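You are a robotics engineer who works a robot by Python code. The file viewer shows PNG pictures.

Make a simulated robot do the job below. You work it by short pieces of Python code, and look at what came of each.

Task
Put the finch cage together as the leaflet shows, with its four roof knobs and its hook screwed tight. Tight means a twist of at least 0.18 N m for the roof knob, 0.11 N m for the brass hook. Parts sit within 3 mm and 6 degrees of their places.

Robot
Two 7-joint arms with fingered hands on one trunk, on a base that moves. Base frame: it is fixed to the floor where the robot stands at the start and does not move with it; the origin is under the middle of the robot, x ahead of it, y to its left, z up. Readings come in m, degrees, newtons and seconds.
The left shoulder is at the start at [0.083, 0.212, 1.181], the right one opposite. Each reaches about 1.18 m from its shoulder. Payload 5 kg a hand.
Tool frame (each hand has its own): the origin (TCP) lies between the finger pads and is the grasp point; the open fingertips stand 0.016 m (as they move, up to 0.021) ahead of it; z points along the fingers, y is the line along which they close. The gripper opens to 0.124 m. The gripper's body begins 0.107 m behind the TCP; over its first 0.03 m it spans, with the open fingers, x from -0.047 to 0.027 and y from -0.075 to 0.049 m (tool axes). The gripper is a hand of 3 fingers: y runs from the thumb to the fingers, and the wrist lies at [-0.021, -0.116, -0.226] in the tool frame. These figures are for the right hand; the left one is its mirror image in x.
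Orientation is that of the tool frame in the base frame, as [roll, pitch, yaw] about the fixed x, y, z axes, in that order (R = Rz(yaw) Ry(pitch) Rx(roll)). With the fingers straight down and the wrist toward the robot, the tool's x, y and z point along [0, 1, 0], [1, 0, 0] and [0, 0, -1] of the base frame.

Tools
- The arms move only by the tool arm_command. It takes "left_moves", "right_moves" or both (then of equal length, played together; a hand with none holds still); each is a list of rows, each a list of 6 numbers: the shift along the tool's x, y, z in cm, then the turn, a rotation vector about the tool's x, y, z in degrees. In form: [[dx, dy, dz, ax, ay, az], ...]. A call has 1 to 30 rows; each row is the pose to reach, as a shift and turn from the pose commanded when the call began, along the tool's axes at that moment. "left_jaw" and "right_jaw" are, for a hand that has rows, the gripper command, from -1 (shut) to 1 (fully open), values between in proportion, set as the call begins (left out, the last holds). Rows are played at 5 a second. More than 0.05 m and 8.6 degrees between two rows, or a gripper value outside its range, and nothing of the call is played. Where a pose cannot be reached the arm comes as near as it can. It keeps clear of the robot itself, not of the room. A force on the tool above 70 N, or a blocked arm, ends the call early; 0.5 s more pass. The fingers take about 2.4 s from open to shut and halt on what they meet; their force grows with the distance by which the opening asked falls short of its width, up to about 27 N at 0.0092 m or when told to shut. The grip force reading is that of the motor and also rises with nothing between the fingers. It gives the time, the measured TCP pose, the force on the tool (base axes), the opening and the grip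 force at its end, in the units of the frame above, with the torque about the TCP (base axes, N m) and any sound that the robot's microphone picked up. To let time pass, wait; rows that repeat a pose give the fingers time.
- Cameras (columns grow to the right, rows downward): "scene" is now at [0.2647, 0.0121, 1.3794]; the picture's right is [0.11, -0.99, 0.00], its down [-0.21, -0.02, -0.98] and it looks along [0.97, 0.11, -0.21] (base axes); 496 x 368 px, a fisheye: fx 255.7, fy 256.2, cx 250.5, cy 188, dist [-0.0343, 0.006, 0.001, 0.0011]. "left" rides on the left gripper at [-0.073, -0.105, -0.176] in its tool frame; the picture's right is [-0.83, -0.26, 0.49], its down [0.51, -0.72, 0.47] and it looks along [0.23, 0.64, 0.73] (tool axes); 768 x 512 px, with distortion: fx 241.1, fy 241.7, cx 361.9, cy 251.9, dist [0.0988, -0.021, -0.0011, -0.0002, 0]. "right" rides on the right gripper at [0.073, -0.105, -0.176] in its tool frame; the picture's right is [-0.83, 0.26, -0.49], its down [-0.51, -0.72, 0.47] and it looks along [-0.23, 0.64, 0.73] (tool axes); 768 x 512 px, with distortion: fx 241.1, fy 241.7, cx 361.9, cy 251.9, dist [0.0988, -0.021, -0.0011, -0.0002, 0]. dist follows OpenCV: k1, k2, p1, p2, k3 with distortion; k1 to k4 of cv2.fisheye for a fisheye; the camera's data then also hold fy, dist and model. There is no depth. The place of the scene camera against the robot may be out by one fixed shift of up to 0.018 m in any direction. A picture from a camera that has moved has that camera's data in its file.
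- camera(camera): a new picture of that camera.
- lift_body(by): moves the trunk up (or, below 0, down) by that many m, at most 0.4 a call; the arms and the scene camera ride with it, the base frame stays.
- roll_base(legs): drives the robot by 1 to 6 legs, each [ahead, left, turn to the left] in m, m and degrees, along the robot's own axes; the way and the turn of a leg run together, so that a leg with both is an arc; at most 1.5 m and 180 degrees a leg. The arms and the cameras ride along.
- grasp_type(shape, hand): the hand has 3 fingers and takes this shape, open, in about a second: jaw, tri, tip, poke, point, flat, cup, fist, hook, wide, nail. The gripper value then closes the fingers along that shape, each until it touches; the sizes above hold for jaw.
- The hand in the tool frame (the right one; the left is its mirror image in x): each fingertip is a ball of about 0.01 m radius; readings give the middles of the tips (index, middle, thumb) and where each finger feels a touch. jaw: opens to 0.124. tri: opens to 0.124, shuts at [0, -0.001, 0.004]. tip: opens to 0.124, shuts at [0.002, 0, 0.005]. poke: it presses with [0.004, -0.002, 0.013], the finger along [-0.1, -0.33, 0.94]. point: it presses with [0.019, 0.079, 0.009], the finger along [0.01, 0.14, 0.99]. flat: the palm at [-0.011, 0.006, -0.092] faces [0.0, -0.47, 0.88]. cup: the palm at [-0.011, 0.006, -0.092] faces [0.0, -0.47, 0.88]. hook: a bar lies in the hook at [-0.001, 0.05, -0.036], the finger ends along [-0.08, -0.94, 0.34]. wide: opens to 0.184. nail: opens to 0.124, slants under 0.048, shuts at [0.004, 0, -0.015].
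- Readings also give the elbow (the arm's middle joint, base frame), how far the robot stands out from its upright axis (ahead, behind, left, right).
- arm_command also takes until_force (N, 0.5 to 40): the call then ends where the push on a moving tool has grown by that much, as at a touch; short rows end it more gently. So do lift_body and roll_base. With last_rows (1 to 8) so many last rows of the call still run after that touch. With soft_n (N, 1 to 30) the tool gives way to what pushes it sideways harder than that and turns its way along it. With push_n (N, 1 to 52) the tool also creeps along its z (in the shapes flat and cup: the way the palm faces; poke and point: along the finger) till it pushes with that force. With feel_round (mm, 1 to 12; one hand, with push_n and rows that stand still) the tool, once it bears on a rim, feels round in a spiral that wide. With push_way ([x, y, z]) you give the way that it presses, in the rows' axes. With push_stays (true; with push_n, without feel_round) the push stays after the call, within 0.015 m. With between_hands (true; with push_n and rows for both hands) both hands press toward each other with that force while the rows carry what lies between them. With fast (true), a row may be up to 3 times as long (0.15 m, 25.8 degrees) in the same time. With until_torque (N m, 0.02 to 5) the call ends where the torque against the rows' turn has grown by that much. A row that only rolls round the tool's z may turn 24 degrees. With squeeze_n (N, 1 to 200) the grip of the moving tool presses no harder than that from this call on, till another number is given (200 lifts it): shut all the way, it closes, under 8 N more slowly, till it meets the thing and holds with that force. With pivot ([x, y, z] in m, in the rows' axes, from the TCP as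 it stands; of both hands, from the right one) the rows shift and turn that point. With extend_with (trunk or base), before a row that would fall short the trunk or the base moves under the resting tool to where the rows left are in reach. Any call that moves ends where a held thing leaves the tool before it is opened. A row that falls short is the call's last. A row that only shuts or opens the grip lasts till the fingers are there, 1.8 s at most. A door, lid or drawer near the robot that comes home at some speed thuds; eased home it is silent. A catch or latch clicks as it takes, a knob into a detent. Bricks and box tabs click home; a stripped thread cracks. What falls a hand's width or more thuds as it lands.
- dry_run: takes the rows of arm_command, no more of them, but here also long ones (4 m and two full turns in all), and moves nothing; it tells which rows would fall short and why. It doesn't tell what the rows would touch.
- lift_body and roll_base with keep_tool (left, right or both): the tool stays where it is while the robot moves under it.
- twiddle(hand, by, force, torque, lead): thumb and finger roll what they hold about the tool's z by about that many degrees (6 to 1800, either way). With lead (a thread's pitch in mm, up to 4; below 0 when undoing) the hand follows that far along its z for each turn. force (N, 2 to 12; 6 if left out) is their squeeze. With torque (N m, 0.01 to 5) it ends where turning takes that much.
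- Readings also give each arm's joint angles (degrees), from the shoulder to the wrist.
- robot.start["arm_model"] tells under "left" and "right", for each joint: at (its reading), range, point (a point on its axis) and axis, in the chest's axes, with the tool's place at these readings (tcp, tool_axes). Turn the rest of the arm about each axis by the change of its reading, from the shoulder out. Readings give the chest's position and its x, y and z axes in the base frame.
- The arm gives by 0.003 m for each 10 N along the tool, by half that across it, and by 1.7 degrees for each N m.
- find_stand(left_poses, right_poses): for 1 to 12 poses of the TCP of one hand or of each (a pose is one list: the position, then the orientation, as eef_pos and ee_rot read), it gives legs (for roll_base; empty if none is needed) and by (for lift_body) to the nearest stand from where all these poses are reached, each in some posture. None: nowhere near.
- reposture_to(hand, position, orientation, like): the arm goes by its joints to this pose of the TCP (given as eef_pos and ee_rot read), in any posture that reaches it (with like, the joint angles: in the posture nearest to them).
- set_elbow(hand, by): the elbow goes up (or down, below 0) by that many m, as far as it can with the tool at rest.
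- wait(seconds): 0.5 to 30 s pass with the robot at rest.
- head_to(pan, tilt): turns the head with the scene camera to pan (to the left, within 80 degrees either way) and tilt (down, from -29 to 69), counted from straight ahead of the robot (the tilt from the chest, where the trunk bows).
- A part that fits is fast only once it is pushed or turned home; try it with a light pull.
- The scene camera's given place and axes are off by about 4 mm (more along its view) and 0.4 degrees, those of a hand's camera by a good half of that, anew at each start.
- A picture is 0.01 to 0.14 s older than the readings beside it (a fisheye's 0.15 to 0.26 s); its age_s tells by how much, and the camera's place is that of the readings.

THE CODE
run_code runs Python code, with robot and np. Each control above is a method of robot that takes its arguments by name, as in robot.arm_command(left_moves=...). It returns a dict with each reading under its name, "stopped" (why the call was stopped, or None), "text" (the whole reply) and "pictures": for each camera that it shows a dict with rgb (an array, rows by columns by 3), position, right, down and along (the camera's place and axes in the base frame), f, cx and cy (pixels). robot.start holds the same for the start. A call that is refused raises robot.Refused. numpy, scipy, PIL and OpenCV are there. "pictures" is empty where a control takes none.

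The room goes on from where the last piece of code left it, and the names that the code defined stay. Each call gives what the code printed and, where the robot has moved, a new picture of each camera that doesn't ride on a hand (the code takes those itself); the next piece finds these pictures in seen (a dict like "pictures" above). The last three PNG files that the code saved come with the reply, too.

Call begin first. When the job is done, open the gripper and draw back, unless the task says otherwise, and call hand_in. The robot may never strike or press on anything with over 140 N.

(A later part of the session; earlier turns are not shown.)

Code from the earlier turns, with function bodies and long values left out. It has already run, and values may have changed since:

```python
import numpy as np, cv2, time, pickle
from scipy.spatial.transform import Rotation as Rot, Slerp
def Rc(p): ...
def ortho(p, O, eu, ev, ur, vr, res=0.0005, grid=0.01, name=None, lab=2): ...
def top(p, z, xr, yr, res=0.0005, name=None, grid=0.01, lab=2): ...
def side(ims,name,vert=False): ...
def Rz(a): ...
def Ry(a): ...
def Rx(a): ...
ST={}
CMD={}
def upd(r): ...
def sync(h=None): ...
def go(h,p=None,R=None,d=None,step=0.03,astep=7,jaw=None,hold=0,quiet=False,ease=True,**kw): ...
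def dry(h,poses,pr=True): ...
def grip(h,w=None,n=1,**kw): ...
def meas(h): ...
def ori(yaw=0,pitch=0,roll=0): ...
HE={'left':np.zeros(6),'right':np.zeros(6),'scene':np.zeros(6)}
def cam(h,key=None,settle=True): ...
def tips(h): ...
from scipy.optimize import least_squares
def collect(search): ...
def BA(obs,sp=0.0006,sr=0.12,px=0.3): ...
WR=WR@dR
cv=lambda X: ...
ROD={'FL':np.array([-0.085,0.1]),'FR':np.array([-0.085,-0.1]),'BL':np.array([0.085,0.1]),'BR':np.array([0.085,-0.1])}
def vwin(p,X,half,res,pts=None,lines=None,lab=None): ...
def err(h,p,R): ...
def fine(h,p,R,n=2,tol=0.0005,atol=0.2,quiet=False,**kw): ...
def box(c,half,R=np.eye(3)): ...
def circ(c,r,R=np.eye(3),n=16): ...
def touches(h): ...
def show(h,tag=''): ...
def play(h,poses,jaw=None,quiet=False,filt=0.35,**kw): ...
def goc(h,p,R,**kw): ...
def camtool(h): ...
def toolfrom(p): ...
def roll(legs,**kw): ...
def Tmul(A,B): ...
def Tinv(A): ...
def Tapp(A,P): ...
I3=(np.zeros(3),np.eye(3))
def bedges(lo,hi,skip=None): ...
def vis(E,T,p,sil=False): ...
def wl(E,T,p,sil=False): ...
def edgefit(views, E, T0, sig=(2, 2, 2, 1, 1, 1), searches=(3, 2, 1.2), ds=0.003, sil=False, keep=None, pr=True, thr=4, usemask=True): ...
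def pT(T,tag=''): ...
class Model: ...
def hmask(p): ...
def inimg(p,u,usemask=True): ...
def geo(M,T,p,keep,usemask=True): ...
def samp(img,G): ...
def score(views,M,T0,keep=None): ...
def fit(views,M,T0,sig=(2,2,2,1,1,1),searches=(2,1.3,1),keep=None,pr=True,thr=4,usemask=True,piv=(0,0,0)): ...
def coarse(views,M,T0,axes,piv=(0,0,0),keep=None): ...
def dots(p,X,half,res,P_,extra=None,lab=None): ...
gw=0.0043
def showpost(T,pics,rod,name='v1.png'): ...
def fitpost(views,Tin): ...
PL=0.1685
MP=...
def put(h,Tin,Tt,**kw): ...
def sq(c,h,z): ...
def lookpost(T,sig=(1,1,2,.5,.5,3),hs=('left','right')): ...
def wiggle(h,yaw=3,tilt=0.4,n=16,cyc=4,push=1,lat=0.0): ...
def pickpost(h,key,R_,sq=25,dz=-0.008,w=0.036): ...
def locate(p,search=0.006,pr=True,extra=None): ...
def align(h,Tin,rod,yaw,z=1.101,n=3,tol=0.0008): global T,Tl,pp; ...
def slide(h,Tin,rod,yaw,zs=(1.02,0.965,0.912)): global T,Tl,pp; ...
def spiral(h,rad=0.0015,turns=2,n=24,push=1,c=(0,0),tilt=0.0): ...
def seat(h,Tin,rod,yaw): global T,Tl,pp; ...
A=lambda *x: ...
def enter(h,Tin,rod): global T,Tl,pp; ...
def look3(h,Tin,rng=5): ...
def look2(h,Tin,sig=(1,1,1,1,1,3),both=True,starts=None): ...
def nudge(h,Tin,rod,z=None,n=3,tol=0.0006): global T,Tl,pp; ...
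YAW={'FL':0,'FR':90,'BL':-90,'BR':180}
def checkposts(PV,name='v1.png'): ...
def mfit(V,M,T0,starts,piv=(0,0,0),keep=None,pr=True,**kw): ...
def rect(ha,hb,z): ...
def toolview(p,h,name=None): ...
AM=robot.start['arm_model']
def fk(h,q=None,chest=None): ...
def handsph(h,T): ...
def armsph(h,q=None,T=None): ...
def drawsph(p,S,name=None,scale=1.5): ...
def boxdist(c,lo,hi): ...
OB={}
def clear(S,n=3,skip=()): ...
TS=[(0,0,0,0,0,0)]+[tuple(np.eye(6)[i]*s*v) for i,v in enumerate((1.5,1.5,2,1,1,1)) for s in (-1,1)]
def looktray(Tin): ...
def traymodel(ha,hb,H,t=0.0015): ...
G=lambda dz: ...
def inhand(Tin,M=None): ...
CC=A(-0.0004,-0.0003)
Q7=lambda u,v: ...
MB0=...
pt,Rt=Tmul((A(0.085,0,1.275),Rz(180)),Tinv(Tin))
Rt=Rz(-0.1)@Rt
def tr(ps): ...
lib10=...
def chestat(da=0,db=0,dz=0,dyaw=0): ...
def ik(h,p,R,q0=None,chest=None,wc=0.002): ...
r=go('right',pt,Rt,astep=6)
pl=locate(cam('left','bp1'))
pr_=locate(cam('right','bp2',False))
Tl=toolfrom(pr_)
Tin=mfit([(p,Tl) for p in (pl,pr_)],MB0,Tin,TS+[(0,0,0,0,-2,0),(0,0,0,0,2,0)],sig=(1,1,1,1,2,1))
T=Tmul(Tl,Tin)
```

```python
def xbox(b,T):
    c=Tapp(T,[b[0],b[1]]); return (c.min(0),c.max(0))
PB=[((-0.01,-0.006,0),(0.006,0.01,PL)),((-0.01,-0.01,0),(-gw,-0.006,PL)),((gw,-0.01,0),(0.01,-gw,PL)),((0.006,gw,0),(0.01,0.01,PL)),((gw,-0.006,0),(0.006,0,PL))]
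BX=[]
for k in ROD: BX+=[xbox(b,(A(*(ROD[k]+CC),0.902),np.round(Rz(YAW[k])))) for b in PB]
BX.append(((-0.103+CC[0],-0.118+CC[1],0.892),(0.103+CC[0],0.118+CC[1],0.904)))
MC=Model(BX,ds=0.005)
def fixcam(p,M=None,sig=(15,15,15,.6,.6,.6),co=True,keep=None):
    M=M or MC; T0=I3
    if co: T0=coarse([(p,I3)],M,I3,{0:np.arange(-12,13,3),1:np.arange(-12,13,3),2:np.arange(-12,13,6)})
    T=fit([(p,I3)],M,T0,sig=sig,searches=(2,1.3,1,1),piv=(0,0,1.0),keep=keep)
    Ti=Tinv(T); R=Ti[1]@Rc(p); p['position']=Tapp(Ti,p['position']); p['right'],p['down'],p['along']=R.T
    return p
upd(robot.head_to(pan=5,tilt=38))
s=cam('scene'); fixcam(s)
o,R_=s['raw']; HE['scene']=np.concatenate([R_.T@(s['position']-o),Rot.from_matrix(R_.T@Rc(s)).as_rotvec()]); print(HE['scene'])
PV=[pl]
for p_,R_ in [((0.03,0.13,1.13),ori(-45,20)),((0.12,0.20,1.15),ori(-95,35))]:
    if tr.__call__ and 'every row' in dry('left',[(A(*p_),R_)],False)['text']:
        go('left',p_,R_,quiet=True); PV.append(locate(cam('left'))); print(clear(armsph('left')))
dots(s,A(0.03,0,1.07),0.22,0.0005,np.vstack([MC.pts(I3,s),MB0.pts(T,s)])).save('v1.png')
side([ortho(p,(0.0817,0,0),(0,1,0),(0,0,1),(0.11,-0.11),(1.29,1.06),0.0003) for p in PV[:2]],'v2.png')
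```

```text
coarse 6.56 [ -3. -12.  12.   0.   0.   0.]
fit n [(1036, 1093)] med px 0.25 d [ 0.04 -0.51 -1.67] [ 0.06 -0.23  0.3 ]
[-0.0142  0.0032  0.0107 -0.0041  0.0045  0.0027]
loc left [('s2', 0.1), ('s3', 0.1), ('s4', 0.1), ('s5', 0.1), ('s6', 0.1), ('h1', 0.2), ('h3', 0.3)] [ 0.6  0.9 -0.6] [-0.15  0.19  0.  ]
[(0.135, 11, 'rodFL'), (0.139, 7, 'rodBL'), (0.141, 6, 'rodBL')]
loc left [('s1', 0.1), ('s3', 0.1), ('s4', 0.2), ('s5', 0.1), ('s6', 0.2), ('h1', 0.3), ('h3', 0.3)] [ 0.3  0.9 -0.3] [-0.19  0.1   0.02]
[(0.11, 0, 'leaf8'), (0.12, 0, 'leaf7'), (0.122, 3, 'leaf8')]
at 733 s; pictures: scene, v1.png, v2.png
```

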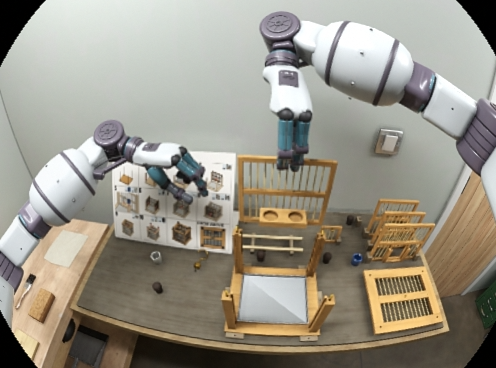

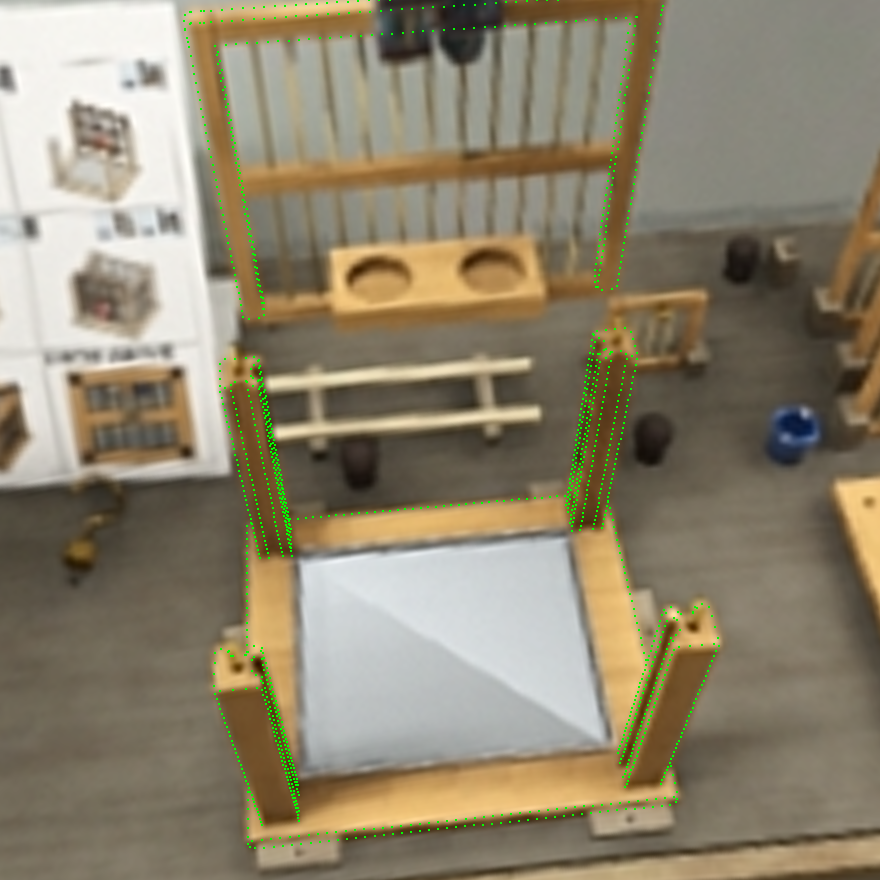

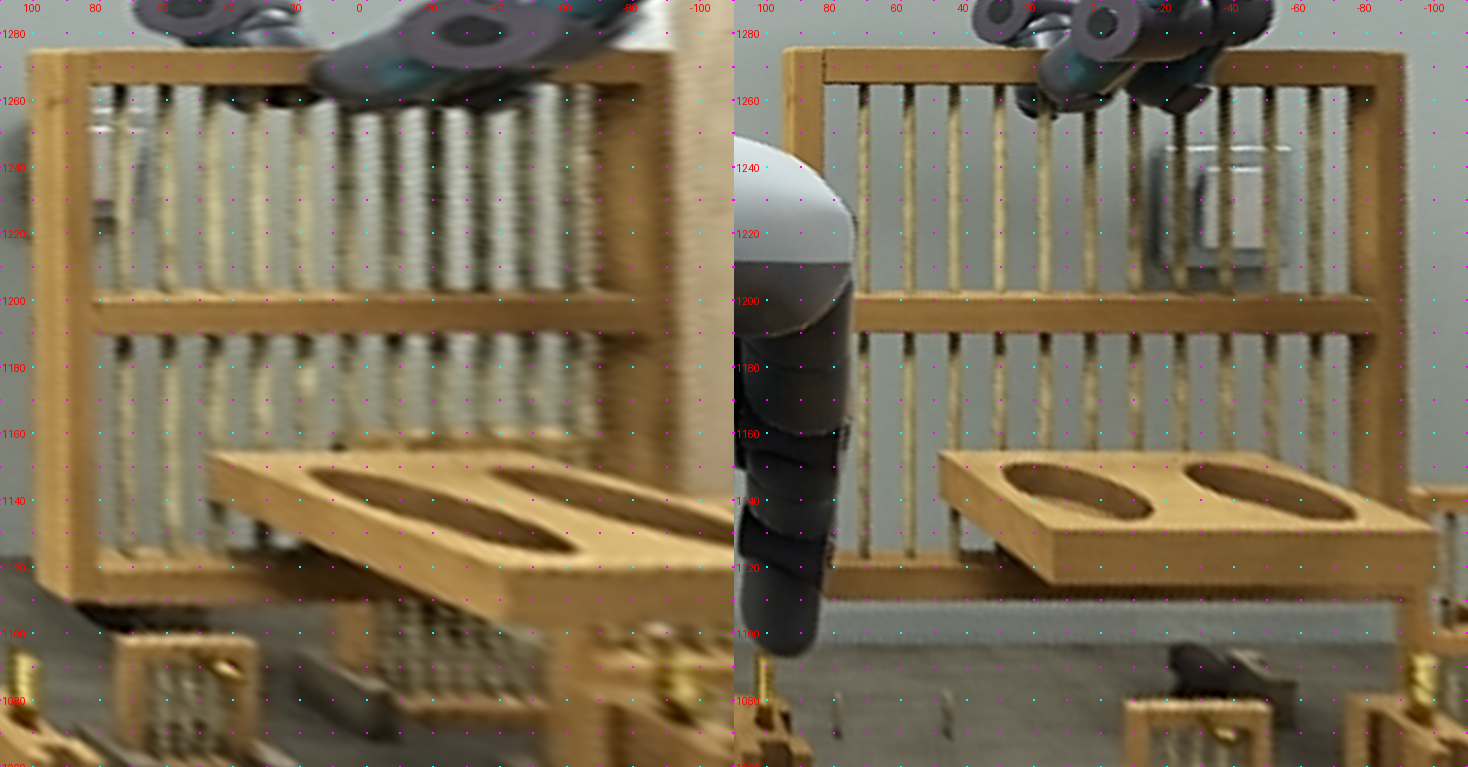

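```python
def panel(hw,ht=0.004,extra=(),H=0.165,mid=True):
    B=[((-ht,-hw,-0.010),(ht,hw,0)),((-ht,-hw,-H),(ht,-hw+0.01,0)),((-ht,hw-0.01,-H),(ht,hw,0)),((-ht,-hw,-H),(ht,hw,-H+0.01))]
    if mid: B.append(((-ht,-hw,-0.085),(ht,hw,-0.075)))
    return Model(B+list(extra),ds=0.004)
V=[(p,I3) for p in PV+[s]]
for hw in (0.0925,0.093,0.0935,0.094):
  for ht in (0.0035,0.004):
    M=panel(hw,ht); T2=fit(V,M,T,sig=(1,1,1,1,1,1),pr=False); print(hw,ht,round(score(V,M,T2),2),np.round(T2[0]*1000,1))
best=None
for dep in (0.034,0.036,0.038,0.040):
  for sw in (0.046,0.047,0.048):
    M=panel(0.0932,0.0038,[((0,-sw,-0.135),(0.0038+dep,sw,-0.121))]); sc=score(V,M,T2)
    if best is None or sc>best[0]: best=(sc,dep,sw)
print(best)
MB=panel(0.0932,0.0038,[((0,-best[2],-0.135),(0.0038+best[1],best[2],-0.121))])
T=fit(V,MB,T2,sig=(1,1,1,1,1,1)); pT(T)
side([dots(p,T[0]-[0,0,0.1],0.13,0.0004,MB.pts(T,p)) for p in PV],'v1.png')
side([top(p,T[0][2]-0.121,(0.03,0.10),(-0.06,0.06),0.0002,lab=1) for p in (PV[1],s)],'v2.png')
```

```text
0.0925 0.0035 27.59 [  85.8   -1.3 1275. ]
0.0925 0.004 27.63 [  86.2   -1.5 1275. ]
0.093 0.0035 27.49 [  85.9   -1.3 1275. ]
0.093 0.004 27.57 [  86.3   -1.5 1275. ]
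0.0935 0.0035 27.42 [  85.9   -1.4 1275. ]
0.0935 0.004 27.55 [  86.4   -1.7 1275. ]
0.094 0.0035 26.9 [  86.    -1.6 1275. ]
0.094 0.004 27.06 [  86.4   -1.9 1275. ]
(np.float32(29.578518), 0.04, 0.048)
fit n [(624, 634), (551, 575), (508, 519), (642, 658)] med px 0.28 d [ 0.2  -0.28 -0.02] [-0.01  0.01 -0.16]
 [  86.2   -1.6 1274.9] [  -0.24   -0.56 -179.51]
at 733 s; pictures: v1.png, v2.png
```

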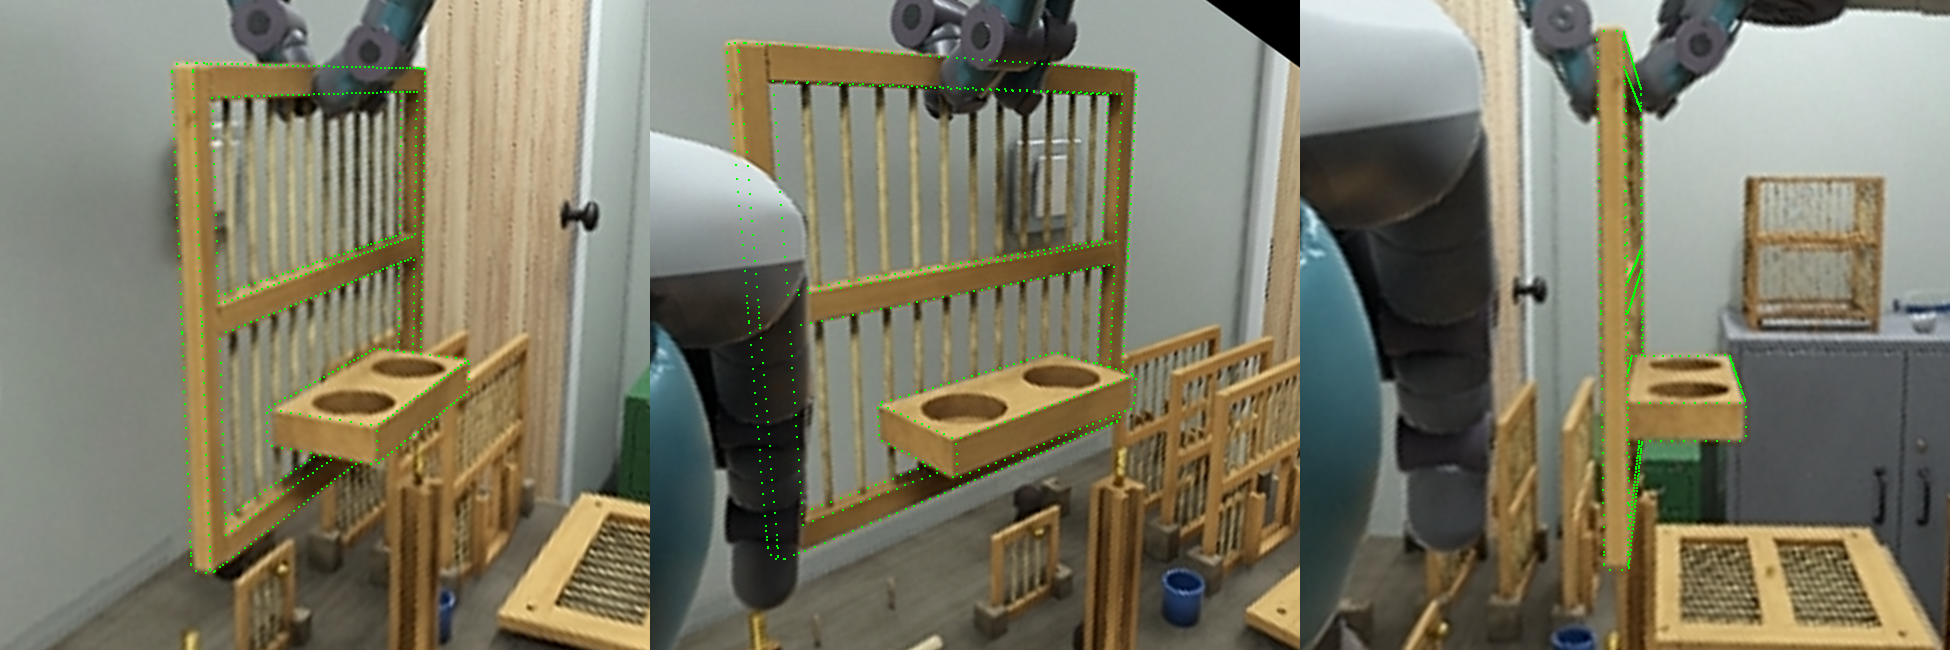

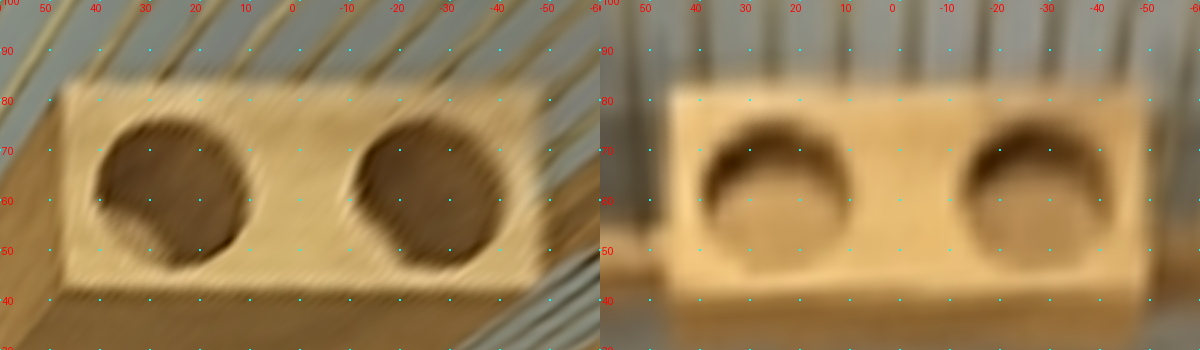

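```python
MB=panel(0.093,0.0038,[((0,-0.048,-0.135),(0.044,0.048,-0.121))])
CMD['right']=meas('right'); Tl=CMD['right']
def moveobj(h,T,Tt,**kw):
    D=Tmul(Tt,Tinv(T)); p_,R_=Tmul(D,CMD[h]); return go(h,p_,R_,filt=0,**kw)
T=(T[0]+[0,0.0005,0],T[1])
Tt=(A(0.085+CC[0],CC[1],1.240),Rz(180))
r=moveobj('right',T,Tt,step=0.004,until_force=2,ease=False); T=Tt
def views(poses,h='left',scene=True):
    out=[]
    for p_,R_ in poses:
        if p_ is not None: go(h,p_,R_,quiet=True)
        out.append(locate(cam(h),pr=False))
    if scene: out.append(cam('scene',None,False))
    return out
def relfit(PV,M,T,posts,hw,zlo=-0.165,pr=True,w=0.05):
    for p in PV: fixcam(p,sig=(1,1,1,.15,.15,.15) if p['cam']!='scene' else (3,3,3,.3,.3,.3),co=False)
    V=[(p,I3) for p in PV]
    T=mfit(V,M,T,TS[:1]+TS[1:5],sig=(1,1,1,.5,.5,.5),piv=(0,0,-0.12)); pT(T,'panel')
    E=[]
    for k in posts:
        Tp=fit([(p,I3) for p in PV if p['cam']!='scene'],MP,(A(*(ROD[k]+CC),0.902),Rz(YAW[k])),sig=(.5,.5,.5,.1,.1,1.5),piv=(0,0,0.165),keep=lambda P_:P_[:,2]>0.11,pr=False)
        top_=Tapp(Tp,(0,0,PL)); sgn=np.sign(Tapp(Tinv(T),top_)[1]); c=Tapp(T,(0,sgn*hw,zlo))
        u=T[1][:,1]*sgn; ax=[Tp[1][:,0],-Tp[1][:,1]]; gdir=max(ax,key=lambda v:-v@u)
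        gc=top_+gdir*0.008; d=c-gc; n=T[1][:,0]
        print(k,'post top',np.round(top_*1000,1),'corner',np.round(c*1000,1),'across %.2f  gap to groove floor %.2f  above %.1f'%(d@n*1000,(0.002-d@u)*1000,d[2]*1000)); E.append((d@n,0.002-d@u,sgn))
    side([side([dots(p,A(*(ROD[k]+CC),1.073),0.028,0.00016,np.vstack([M.pts(T,p),MC.pts(I3,p)]),lab=k) for p in PV],None) for k in posts],'v1.png',True)
    return T,E
VP=[((0.13,0.19,1.12),ori(-95,30)),((0.03,0.10,1.11),ori(-40,20))]
PV=views(VP); print(clear(armsph('left')))
T,E=relfit(PV,MB,T,['BL','BR'],0.093)
```

```text
R t=735 p=[0.0832 0.0009 1.2379] o=[ -0.9  -5.1 179.5] F=[ 0.2  0.5 -0.6] T=[ 0.01 -0.    0.01] w=0.0048 g=16.1 elb=[-0.01 -0.36  1.39] |right_touch: [[0.0114, 0.0018, 0.0039], [-0.0134, 0.0031, 0.0033], [0.0, -0.0048, 0.0036]]
[(0.102, 11, 'rodFL'), (0.111, 7, 'rodBL'), (0.116, 11, 'postFL')]
fit n [(1023, 1029)] med px 0.24 d [-0.13 -0.71 -0.95] [ 0.01  0.03 -0.09]
fit n [(917, 943)] med px 0.25 d [-0.46  0.75  0.64] [-0.09 -0.05 -0.02]
fit n [(1023, 1093)] med px 0.24 d [-0.07 -0.18  0.16] [-0.    0.03 -0.05]
score 23.81 fit n [(497, 499), (485, 495), (623, 664)] med px 0.33 d [-0.01  0.07 -0.04] [ 0.03 -0.01  0.  ]
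panel [  85.     0.4 1239.1] [  -0.02   -0.25 -179.9 ]
BL post top [  84.3   99.4 1070.6] corner [  84.1   93.4 1074.1] across -0.00  gap to groove floor 0.03  above 3.5
BR post top [  85.5 -100.6 1070. ] corner [  84.4  -92.6 1074.1] across 1.00  gap to groove floor 1.98  above 4.0
at 739 s; pictures: scene, v1.png
```

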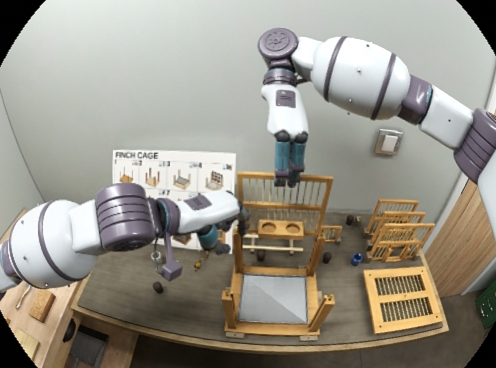

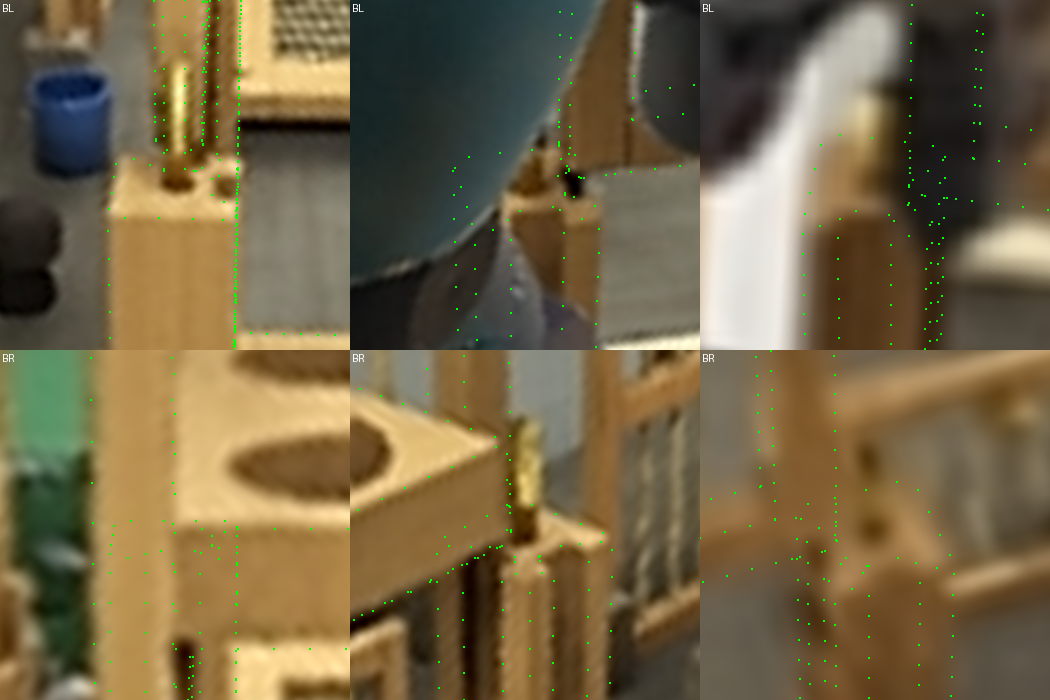

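```python
go('left',(0.03,0.2,1.14),ori(-55,25),quiet=True)
def corr(h,T,E,dz=0,gain=1):
    n=T[1][:,0]; u=T[1][:,1]
    e={s:(a,g) for a,g,s in E}
    sh=-n*(e[1][0]+e[-1][0])/2+u*(e[1][1]-e[-1][1])/2
    hw=0.085; yaw=np.degrees((e[1][0]-e[-1][0])/(2*hw))
    print('corr',np.round(sh*1000,2),round(yaw,2))
    Tt=(T[0]+sh*gain+[0,0,dz],Rz(yaw*gain)@T[1]); moveobj(h,T,Tt,hold=1,quiet=True); return Tt
T=corr('right',T,E,dz=-0.001)
z0=CMD['right'][0][2]
r=go('right',d=(0,0,-0.014),step=0.0007,until_force=1.5,ease=False,filt=0); dz=CMD['right'][0][2]-z0; print(dz); T=(T[0]+[0,0,dz],T[1])
PV=views([(None,None),((0.13,0.19,1.12),ori(-95,30))])
T,E=relfit(PV,MB,T,['BL','BR'],0.093)
```

```text
corr [ 0.5  -0.97 -0.  ] 0.34
R t=746 p=[0.0838 0.0009 1.2242] o=[ -0.9  -5.1 180. ] F=[-0.4 -0.  -1.3] T=[-0.02  0.03  0.03] w=0.0048 g=15.7 elb=[-0.01 -0.36  1.41] |right_touch: [[0.0111, 0.0017, 0.0047], [-0.0121, 0.0032, 0.0045], [-0.0004, -0.005, 0.0038]]
-0.014000000000000012
fit n [(1000, 1019)] med px 0.24 d [-0.02  0.54  0.57] [-0.    0.06 -0.17]
fit n [(1010, 1026)] med px 0.24 d [-0.1  -0.82 -0.96] [ 0.05  0.04 -0.04]
fit n [(1037, 1092)] med px 0.25 d [-0.14  0.18 -0.42] [-0.13 -0.17  0.06]
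score 22.18 fit n [(666, 683), (495, 496), (642, 664)] med px 0.28 d [ 0.06 -0.08  0.09] [-0.04 -0.   -0.01]
panel [  85.2   -0.6 1225.5] [  -0.15   -0.16 -179.44]
BL post top [  84.4   99.7 1070.5] corner [  83.9   92.8 1060.7] across 0.42  gap to groove floor 0.93  above -9.8
BR post top [  85.2 -100.7 1070.7] corner [  85.7  -93.2 1060.2] across -0.46  gap to groove floor 1.47  above -10.5
at 749 s; pictures: scene, v1.png
```

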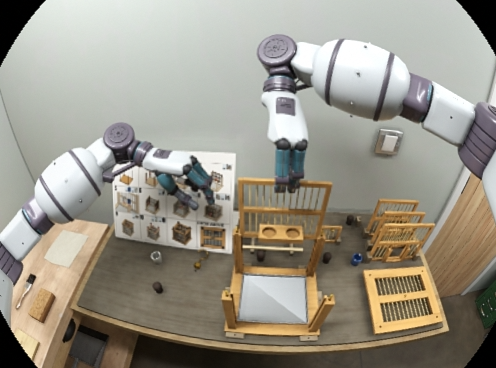

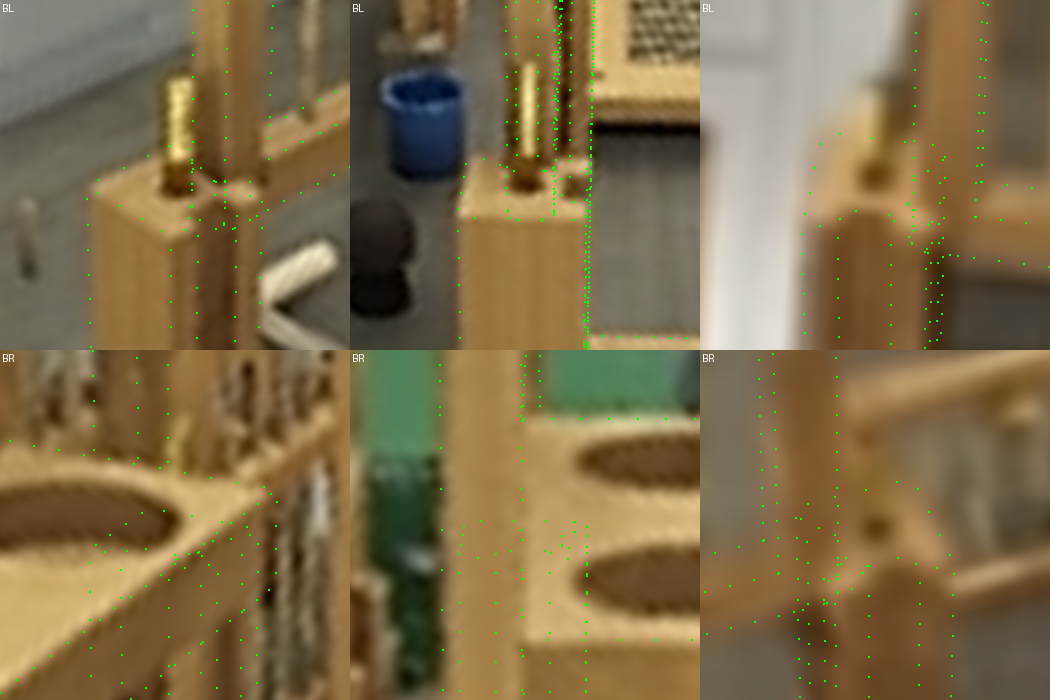

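```python
def track(h,M,T,pr=True):
    PV=[locate(cam(h),pr=False),cam('scene',None,False)]
    for p in PV:
        import io,contextlib
        with contextlib.redirect_stdout(io.StringIO()): fixcam(p,sig=(1,1,1,.15,.15,.15) if p['cam']!='scene' else (3,3,3,.3,.3,.3),co=False)
    T=mfit([(p,I3) for p in PV],M,T,TS[:7],sig=(1,1,1.5,.5,.5,.5),piv=(0,0,-0.1),pr=False); pT(T,'panel'); return T,PV
def slidepanel(h,o,M,T,xy,yaw,zs):
    for z in zs:
        p0=CMD[h][0].copy(); D=A(*(xy-T[0][:2]),z-T[0][2])
        r=go(h,d=D,step=0.004 if z>1.075 else 0.0015,until_force=5,ease=False,filt=0)
        T=(T[0]+(CMD[h][0]-p0),T[1]); T,PV=track(o,M,T)
        if r['stopped']: break
    return T,PV,r
go('left',(0.03,0.2,1.14),ori(-55,25),quiet=True)
T,PV,r=slidepanel('right','left',MB,T,A(0.085,0)+CC,180,(1.18,1.13,1.08,1.062))
side([dots(p,T[0]-[0,0,0.08],0.14,0.0004,MB.pts(T,p)) for p in PV],'v1.png')
```

```text
R t=754 p=[0.0822 0.0001 1.1787] o=[ -0.9  -5.1 180. ] F=[ 0.2 -0.9 -1.5] T=[ 0.03 -0.02  0.01] w=0.0048 g=16.2 elb=[-0.01 -0.36  1.38] |right_touch: [[0.0116, 0.0009, 0.0029], [-0.0123, 0.0027, 0.004], [0.0, -0.0038, 0.0042]]
panel [  84.6   -0.5 1178.8] [  -0.02   -0.03 -179.66]
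R t=757 p=[ 0.0823 -0.0012  1.1295] o=[ -0.9  -5.1 180. ] F=[-0.3 -0.1  0.9] T=[-0.04  0.02 -0.01] w=0.0048 g=15.6 elb=[-0.01 -0.36  1.36] |right_touch: [[0.0114, 0.002, 0.0047], [-0.0133, 0.0027, 0.0039], [0.0007, -0.0053, 0.0043]]
panel [  84.6   -0.9 1130.7] [  -0.07   -0.02 -179.73]
R t=761 p=[0.0818 0.0016 1.0791] o=[ -0.9  -5.1 180. ] F=[ 0.7 -0.2 -1.8] T=[-0.03 -0.01  0.02] w=0.0041 g=15.7 elb=[-0.01 -0.36  1.33] |right_touch: [[0.0121, 0.0042, 0.0042], [-0.0112, 0.003, 0.0043], [0.0003, -0.0051, 0.0044]]
panel [  84.1   -1.3 1079.5] [  -0.05   -0.02 -179.68]
R t=764 p=[0.083  0.0017 1.0678] o=[ -0.9  -5.1 180. ] F=[ 0.8 -0.8  0.6] T=[-0.01  0.    0.  ] w=0.0031 g=16.2 elb=[-0.01 -0.36  1.33] STOP:stopped in row 11 (right hand): the force on the tool changed by as much as was asked; the commanded pose now lies on the row's line, as far along as the tool got |right_touch: [[0.0114, 0.0032, 0.0048], [-0.0111, 0.0032, 0.0048], [0.0002, -0.0051, 0.0042]] |stopped in row 11 (right hand): the force on the tool changed by as much as was asked; the commanded pose now lies on the row's line, as far along as the tool got
panel [  84.1   -0.4 1068.4] [ -0.29   0.18 179.96]
at 765 s; pictures: scene, v1.png
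```

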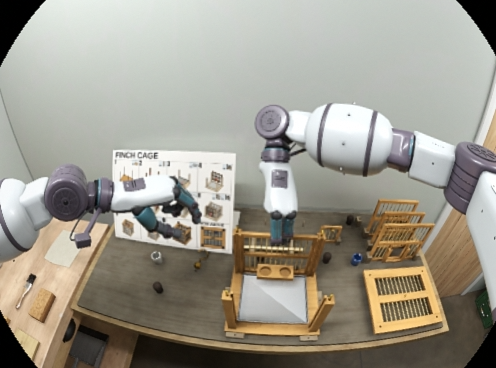

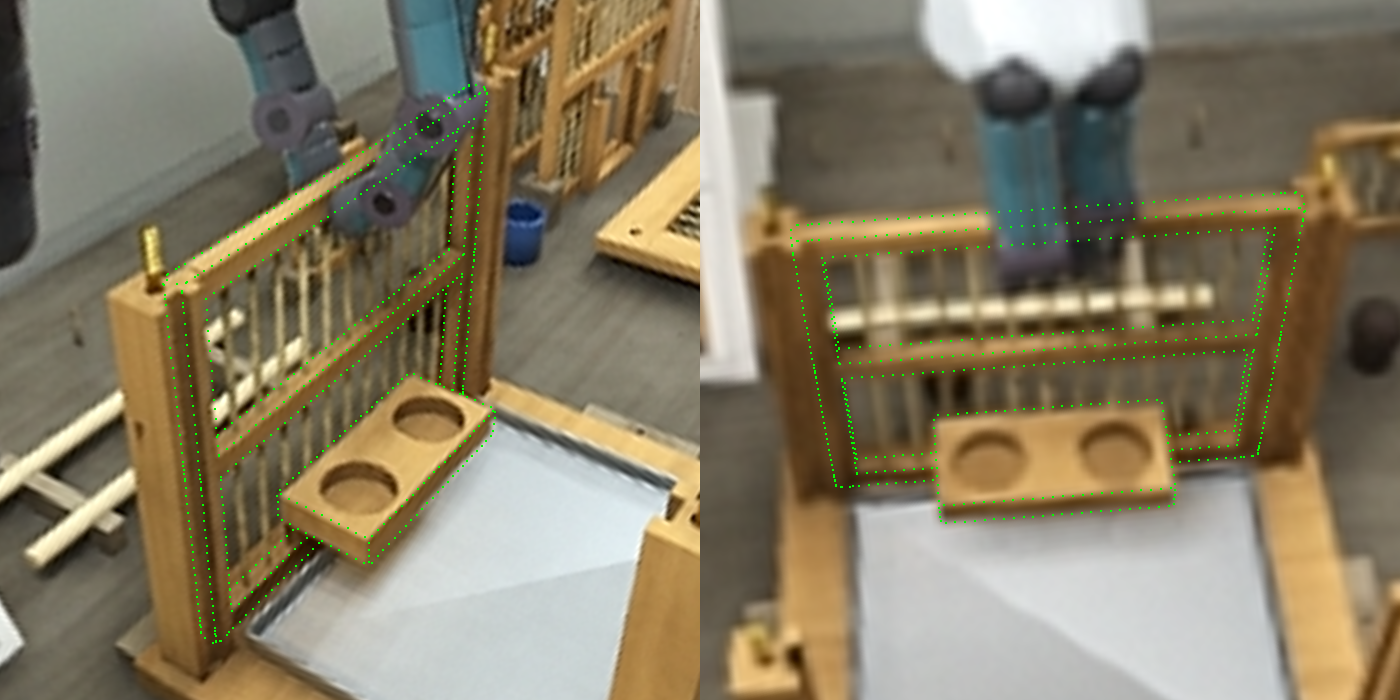

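```python
grip('right',0.026,n=2,quiet=True)
go('right',d=(0,0,0.07),step=0.015,quiet=True)
go('right',(0.1,-0.15,1.17),ori(100),quiet=True)
go('right',(0.06,-0.28,1.17),ori(30),quiet=True)
OB['back']=((0.081,-0.094,0.9),(0.089,0.094,1.069)); OB['shelf']=((0.040,-0.049,0.934),(0.085,0.048,0.948))
OB['rack']=((0.13,-0.49,0.89),(0.265,-0.295,1.058))
PV=views([((0.05,0.10,1.12),ori(-10,10)),((0.05,0.08,1.12),ori(-50,10))])
TB=mfit([(p,I3) for p in PV],MB,(A(0.0846,-0.0003,1.069),Rz(180)),TS[:7],sig=(1,1,1,.3,.3,.3)); pT(TB,'back')
side([top(p,TB[0][2]-0.121,(0.03,0.10),(-0.06,0.06),0.0002,lab=1) for p in PV[:2]],'v1.png')
go('left',(0.08,0.36,1.12),ori(-30),quiet=True)
CV=views([((0.10,0.42,0.99),ori(-50)),((0.10,0.40,0.99),ori(-5))],scene=False)
side([vwin(p,A(0.094,0.354,0.91),0.03,0.00012)[0] for p in CV],'v2.png')
```

```text
score 19.60 fit n [(639, 674), (618, 635), (626, 663)] med px 0.20 d [ 0.07 -0.16  0.08] [ 0.04  0.02 -0.02]
back [  85.1    1.  1068.3] [  0.12   0.   179.6 ]
at 788 s; pictures: scene, v1.png, v2.png
```

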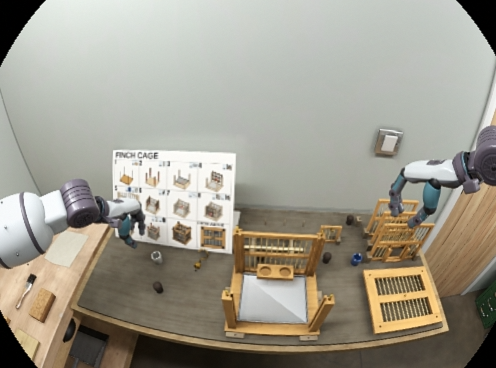

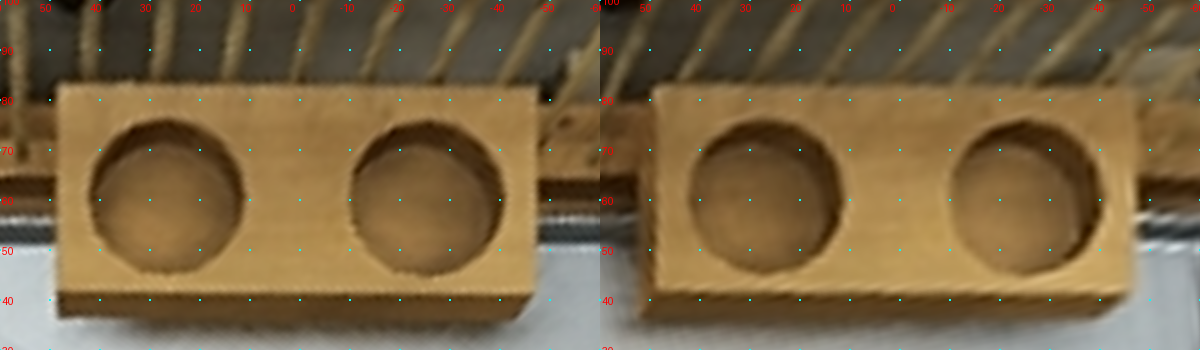

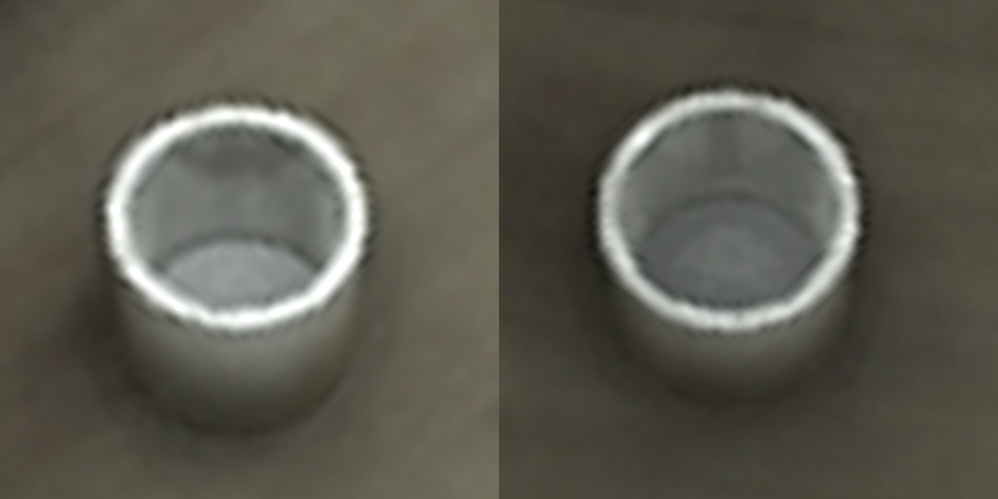

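```python
lib11 = r'''
class Cyl:
    # profile: list of (r,z,kind) circles and list of (r,z0,z1) side walls
    def __init__(s,circles,walls,n=60,ds=0.002):
        P=[];D=[];K=[];N=[]
        for r,z,kind in circles:
            m=max(12,int(2*np.pi*r/ds))
            for t in np.arange(m)*2*np.pi/m:
                P.append((r*np.cos(t),r*np.sin(t),z)); D.append((-np.sin(t),np.cos(t),0)); K.append(kind); N.append((np.cos(t),np.sin(t),0))
        for r,z0,z1 in walls:
            for t in np.arange(n)*2*np.pi/n:
                for z in np.arange(z0+ds/2,z1,ds):
                    P.append((r*np.cos(t),r*np.sin(t),z)); D.append((0,0,1)); K.append(2); N.append((np.cos(t),np.sin(t),0))
        s.P=np.array(P);s.D=np.array(D,float);s.K=np.array(K);s.N=np.array(N);s.n=n
    def visible(s,T,p):
        v=Tapp(Tinv(T),p['position'])-s.P; h=v.copy(); h[:,2]=0; h/=np.linalg.norm(h,axis=1)[:,None]+1e-9; f=(h*s.N).sum(1)
        return ((s.K==0)&((v[:,2]>0)|(f>0)))|((s.K==1)&((f>0)|(v[:,2]<0)))|((s.K==2)&(np.abs(f)<np.sin(np.pi/s.n)))|((s.K==3)&(f<-0.3))
    def pts(s,T,p): return Tapp(T,s.P[s.visible(T,p)])
def fingsph(h,T,w,shape_='tip'):
    sx=1 if h=='left' else -1; o=(w-0.024)/2; S=[]
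    def chain(pts,rs):
        for (a,ra),(b,rb) in zip(zip(pts,rs),zip(pts[1:],rs[1:])):
            for t in (0,0.33,0.67): S.append((np.array(a)*(1-t)+np.array(b)*t,ra*(1-t)+rb*t))
        S.append((np.array(pts[-1]),rs[-1]))
    chain([(0.0,-0.035,-0.12),(0,-0.044-o*.5,-0.058),(0,-0.036-o*.85,-0.016),(0,-0.021-o,0.004)],[0.018,0.016,0.0135,0.0105])
    xi=-0.001 if shape_=='tip' else -0.012
    chain([(-0.008,0.04,-0.095),(-0.008*.4+xi*.6,0.046+o*.65,-0.036),(xi,0.035+o*.9,-0.005),(xi,0.021+o,0.005)],[0.013,0.014,0.0135,0.0105])
    if shape_=='tip': chain([(0.024,0.04,-0.095),(0.02,0.035,-0.035),(0.016,0.005,-0.035),(0.013,-0.004,-0.057)],[0.013,0.014,0.0135,0.0105])
    else: chain([(0.024,0.04,-0.095),(0.018,0.052+o*.65,-0.036),(0.014,0.036+o*.9,-0.005),(0.012,0.021+o,0.005)],[0.013,0.014,0.0135,0.0105])
    return [(Tapp(T,c*[sx,1,1]),r) for c,r in S]
'''
open('lib11.py','w').write(lib11); exec(lib11)
V=[(p,I3) for p in CV]
for r_ in (0.0145,0.015,0.0155):
  for H in (0.028,0.030,0.032):
    M=Cyl([(r_,H,0),(r_-0.0025,H,0),(r_,0,1)],[(r_,0,H)]); Tc=fit(V,M,(A(0.094,0.354,0.892),np.eye(3)),sig=(2,2,2,.05,.05,.01),pr=False); print(r_,H,round(score(V,M,Tc),2),np.round(Tc[0]*1000,1))
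HOLE={'white':A(0.0607,0.0263),'blue':A(0.0605,-0.0255)}
best=[]
for yaw in range(-120,-29,10):
  for lean in range(5,46,5):
    for side_ in (-15,0,15):
      R_=Rx(side_)@Ry(-lean)@ori(yaw); Tt=(A(*HOLE['white'],0.963)-R_[:,2]*0.004,R_)
      S_=handsph('left',Tt)+fingsph('left',Tt,0.036); c=clear(S_,1,skip=('shelf',))[0]
      best.append((c[0],yaw,lean,side_,c[1],c[2],round(abs(R_[2,1]),2)))
for b in sorted(best,reverse=True)[:15]: print(b)
```

```text
0.0145 0.028 18.0 [ 94.6 355.1 891.9]
0.0145 0.03 18.14 [ 94.6 355.2 890.1]
0.0145 0.032 18.13 [ 94.7 355.2 888.6]
0.015 0.028 18.7 [ 95.4 354.7 889.1]
0.015 0.03 18.67 [ 95.6 354.7 887.2]
0.015 0.032 16.21 [ 95.4 354.6 888.2]
0.0155 0.028 19.02 [ 95.5 354.7 888.8]
0.0155 0.03 16.88 [ 93.9 355.4 891.8]
0.0155 0.032 16.11 [ 94.  355.3 890.9]
(0.01, -90, 40, -15, 1, 'postFL', np.float64(0.26))
(0.01, -90, 35, -15, 21, 'back', np.float64(0.26))
(0.008, -90, 35, 0, 10, 'rodFL', np.float64(0.0))
(0.008, -90, 30, 0, 35, 'back', np.float64(0.0))
(0.008, -90, 30, -15, 35, 'back', np.float64(0.26))
(0.006, -80, 40, 15, 31, 'back', np.float64(0.15))
(0.006, -80, 35, 15, 30, 'back', np.float64(0.16))
(0.006, -80, 35, -15, 30, 'back', np.float64(0.35))
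(0.006, -100, 40, 0, 21, 'back', np.float64(0.11))
(0.006, -100, 40, -15, 21, 'back', np.float64(0.15))
(0.006, -100, 35, 0, 21, 'back', np.float64(0.1))
(0.006, -100, 35, -15, 21, 'back', np.float64(0.16))
(0.006, -100, 30, 15, 21, 'back', np.float64(0.34))
(0.006, -100, 30, 0, 21, 'back', np.float64(0.09))
(0.006, -100, 30, -15, 21, 'back', np.float64(0.17))
at 788 s; pictures: none, as the robot has not moved
```

```python
MCUP=Cyl([(0.0147,0.028,0),(0.0122,0.028,0),(0.0147,0,1)],[(0.0147,0,0.028)])
for lean in (20,23,26,29):
    R_=Ry(-lean)@ori(-90); Tt=(A(*HOLE['white'],0.9615)-R_[:,2]*0.0045,R_)
    print(lean,clear(handsph('left',Tt)+fingsph('left',Tt,0.036),4,skip=('shelf',)))
Rc_=Ry(-26)@ori(-90)
cw=A(0.0946,0.3551)
pg=A(*cw,0.9152)-Rc_[:,2]*0.0045+Rc_[:,0]*0.001
tr2=lambda h,ps:print(dry(h,ps,False)['text'].split('\n')[0][:250])
tr2('left',[(pg+[0,0,0.05],Rc_),(pg,Rc_),(pg+[-0.03,0,0.21],Rc_),(A(0.02,0.026,1.13),Rc_),(A(0.06,0.026,0.965),Rc_)])
grip('left',0.044,n=2,quiet=True)
go('left',pg+[-0.01,0,0.06],Rc_,quiet=True)
goc('left',pg+[0,0,0.028],Rc_); print(clear(armsph('left')),tips('left'))
p=cam('left'); Tl=toolfrom(p); Tc=fit([(p,I3)],MCUP,(A(*cw,0.892),np.eye(3)),sig=(2,2,.2,.05,.05,.01)); pT(Tc)
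dots(p,A(*cw,0.925),0.05,0.00015,MCUP.pts(Tc,p),list(Tapp(Tl,ST['left_fingertips']))).save('v1.png')
```

```text
20 [(0.001, 35, 'back'), (0.002, 36, 'back'), (0.004, 37, 'back'), (0.005, 38, 'back')]
23 [(0.003, 35, 'back'), (0.005, 36, 'back'), (0.006, 37, 'back'), (0.008, 38, 'back')]
26 [(0.006, 35, 'back'), (0.007, 36, 'back'), (0.008, 37, 'back'), (0.01, 21, 'back')]
29 [(0.008, 35, 'back'), (0.009, 36, 'back'), (0.01, 21, 'back'), (0.01, 31, 'back')]
every row is in reach
L t=798 p=[0.0949 0.3546 0.9475] o=[ 25.9   0.1 -90.1] F=[ 0.3  0.2 -0.3] T=[0.02 0.04 0.01] w=0.0394 g=0.0 elb=[-0.36  0.69  1.27]
[(0.112, 7, 'leaf2'), (0.115, 7, 'leaf3'), (0.117, 7, 'leaf1')] [[0.0963 0.3237 0.9425]
 [0.0815 0.3583 1.0045]
 [0.0972 0.3867 0.9441]]
fit n [(80, 82)] med px 0.21 d [ 0.12  0.56 -0.02] [-0. -0. -0.]
 [ 94.7 355.7 892. ] [-0. -0. -0.]
at 798 s; pictures: scene, v1.png
```

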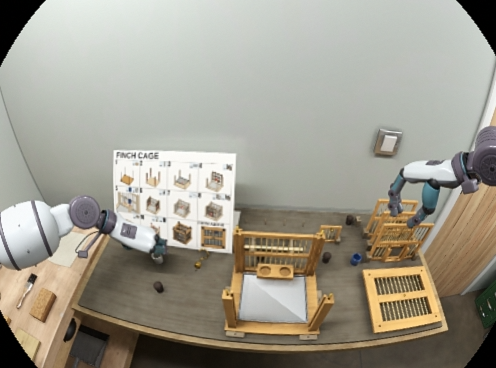

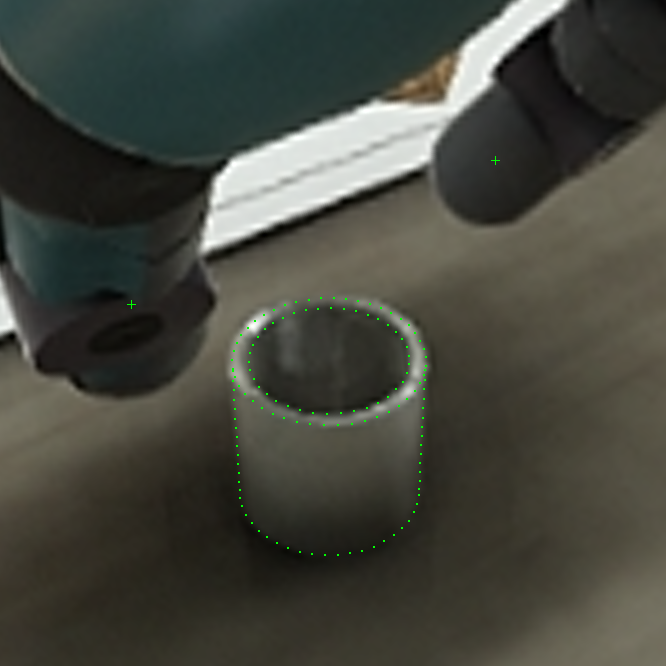

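```python
tm=(tips('left')[0]+tips('left')[2])/2; tv=Tapp(Tl,ST['left_fingertips']); tm=(tm+(tv[0]+tv[2])/2)/2; print(tm)
d=A(Tc[0][0],Tc[0][1],0.9143)-tm
go('left',d=(d[0],d[1],-0.008),filt=0,quiet=True)
r=go('left',d=(0,0,d[2]+0.008),step=0.003,until_force=2,ease=False,filt=0); assert not r['stopped']
grip('left',None,n=3,squeeze_n=10); print(tips('left'))
p=cam('left'); Tl=toolfrom(p); Tc=fit([(p,I3)],MCUP,Tc,sig=(2,2,.2,.5,.5,.01)); pT(Tc); Tin=Tmul(Tinv(Tl),Tc); pT(Tin)
r=go('left',d=(0,0,0.015),step=0.004)
p2=cam('left'); Tl=toolfrom(p2); Tin=fit([(p2,Tl)],MCUP,Tin,sig=(1,1,.5,3,3,.01),piv=(0,0,0.023)); pT(Tin); T=Tmul(Tl,Tin); pT(T)
side([dots(p,A(*cw,0.92),0.04,0.00015,MCUP.pts(Tc,p)),dots(p2,A(*cw,0.93),0.04,0.00015,MCUP.pts(T,p2))],'v1.png')
```

```text
[0.0959 0.3555 0.944 ]
L t=801 p=[0.0915 0.3535 0.9176] o=[ 25.8   0.1 -90.1] F=[-0.3  0.2 -0.4] T=[0.02 0.04 0.02] w=0.0394 g=0.0 elb=[-0.36  0.68  1.26]
L t=802 p=[0.0915 0.3536 0.9178] o=[ 25.9   0.1 -90.1] F=[0.7 0.7 0.3] T=[0.03 0.02 0.02] w=0.0233 g=9.6 elb=[-0.36  0.68  1.26] |left_mean force: [-0.26, 0.14, 0.15] |left_touch: [[-0.0022, 0.013, 0.0054], None, [-0.0012, -0.0161, 0.0027]]
[[0.0918 0.3336 0.9132]
 [0.0749 0.3576 0.9811]
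 [0.0925 0.3777 0.9148]]
fit n [(15, 17)] med px 0.10 d [-0.33 -0.06 -0.  ] [-0.   -0.01  0.  ]
 [ 94.4 355.6 892. ] [-0.   -0.02  0.  ]
 [-9.7 -0.8 25.8] [180.   -25.92  -0.14]
L t=804 p=[0.0911 0.3538 0.9339] o=[ 25.8   0.1 -90.1] F=[ 1.3 -0.3 -0.3] T=[-0.01  0.01  0.02] w=0.0233 g=9.8 elb=[-0.36  0.68  1.26] |left_touch: [[-0.002, 0.0128, 0.0051], None, [-0.0012, -0.0166, 0.0034]]
fit n [(17, 17)] med px 0.12 d [-0.23  0.01 -0.07] [-0.01 -0.83 -0.  ]
 [-9.6 -0.8 25.9] [179.98 -25.09  -0.14]
 [ 95.8 356.  907.2] [ 0.05 -0.82  0.02]
at 805 s; pictures: scene, v1.png
```

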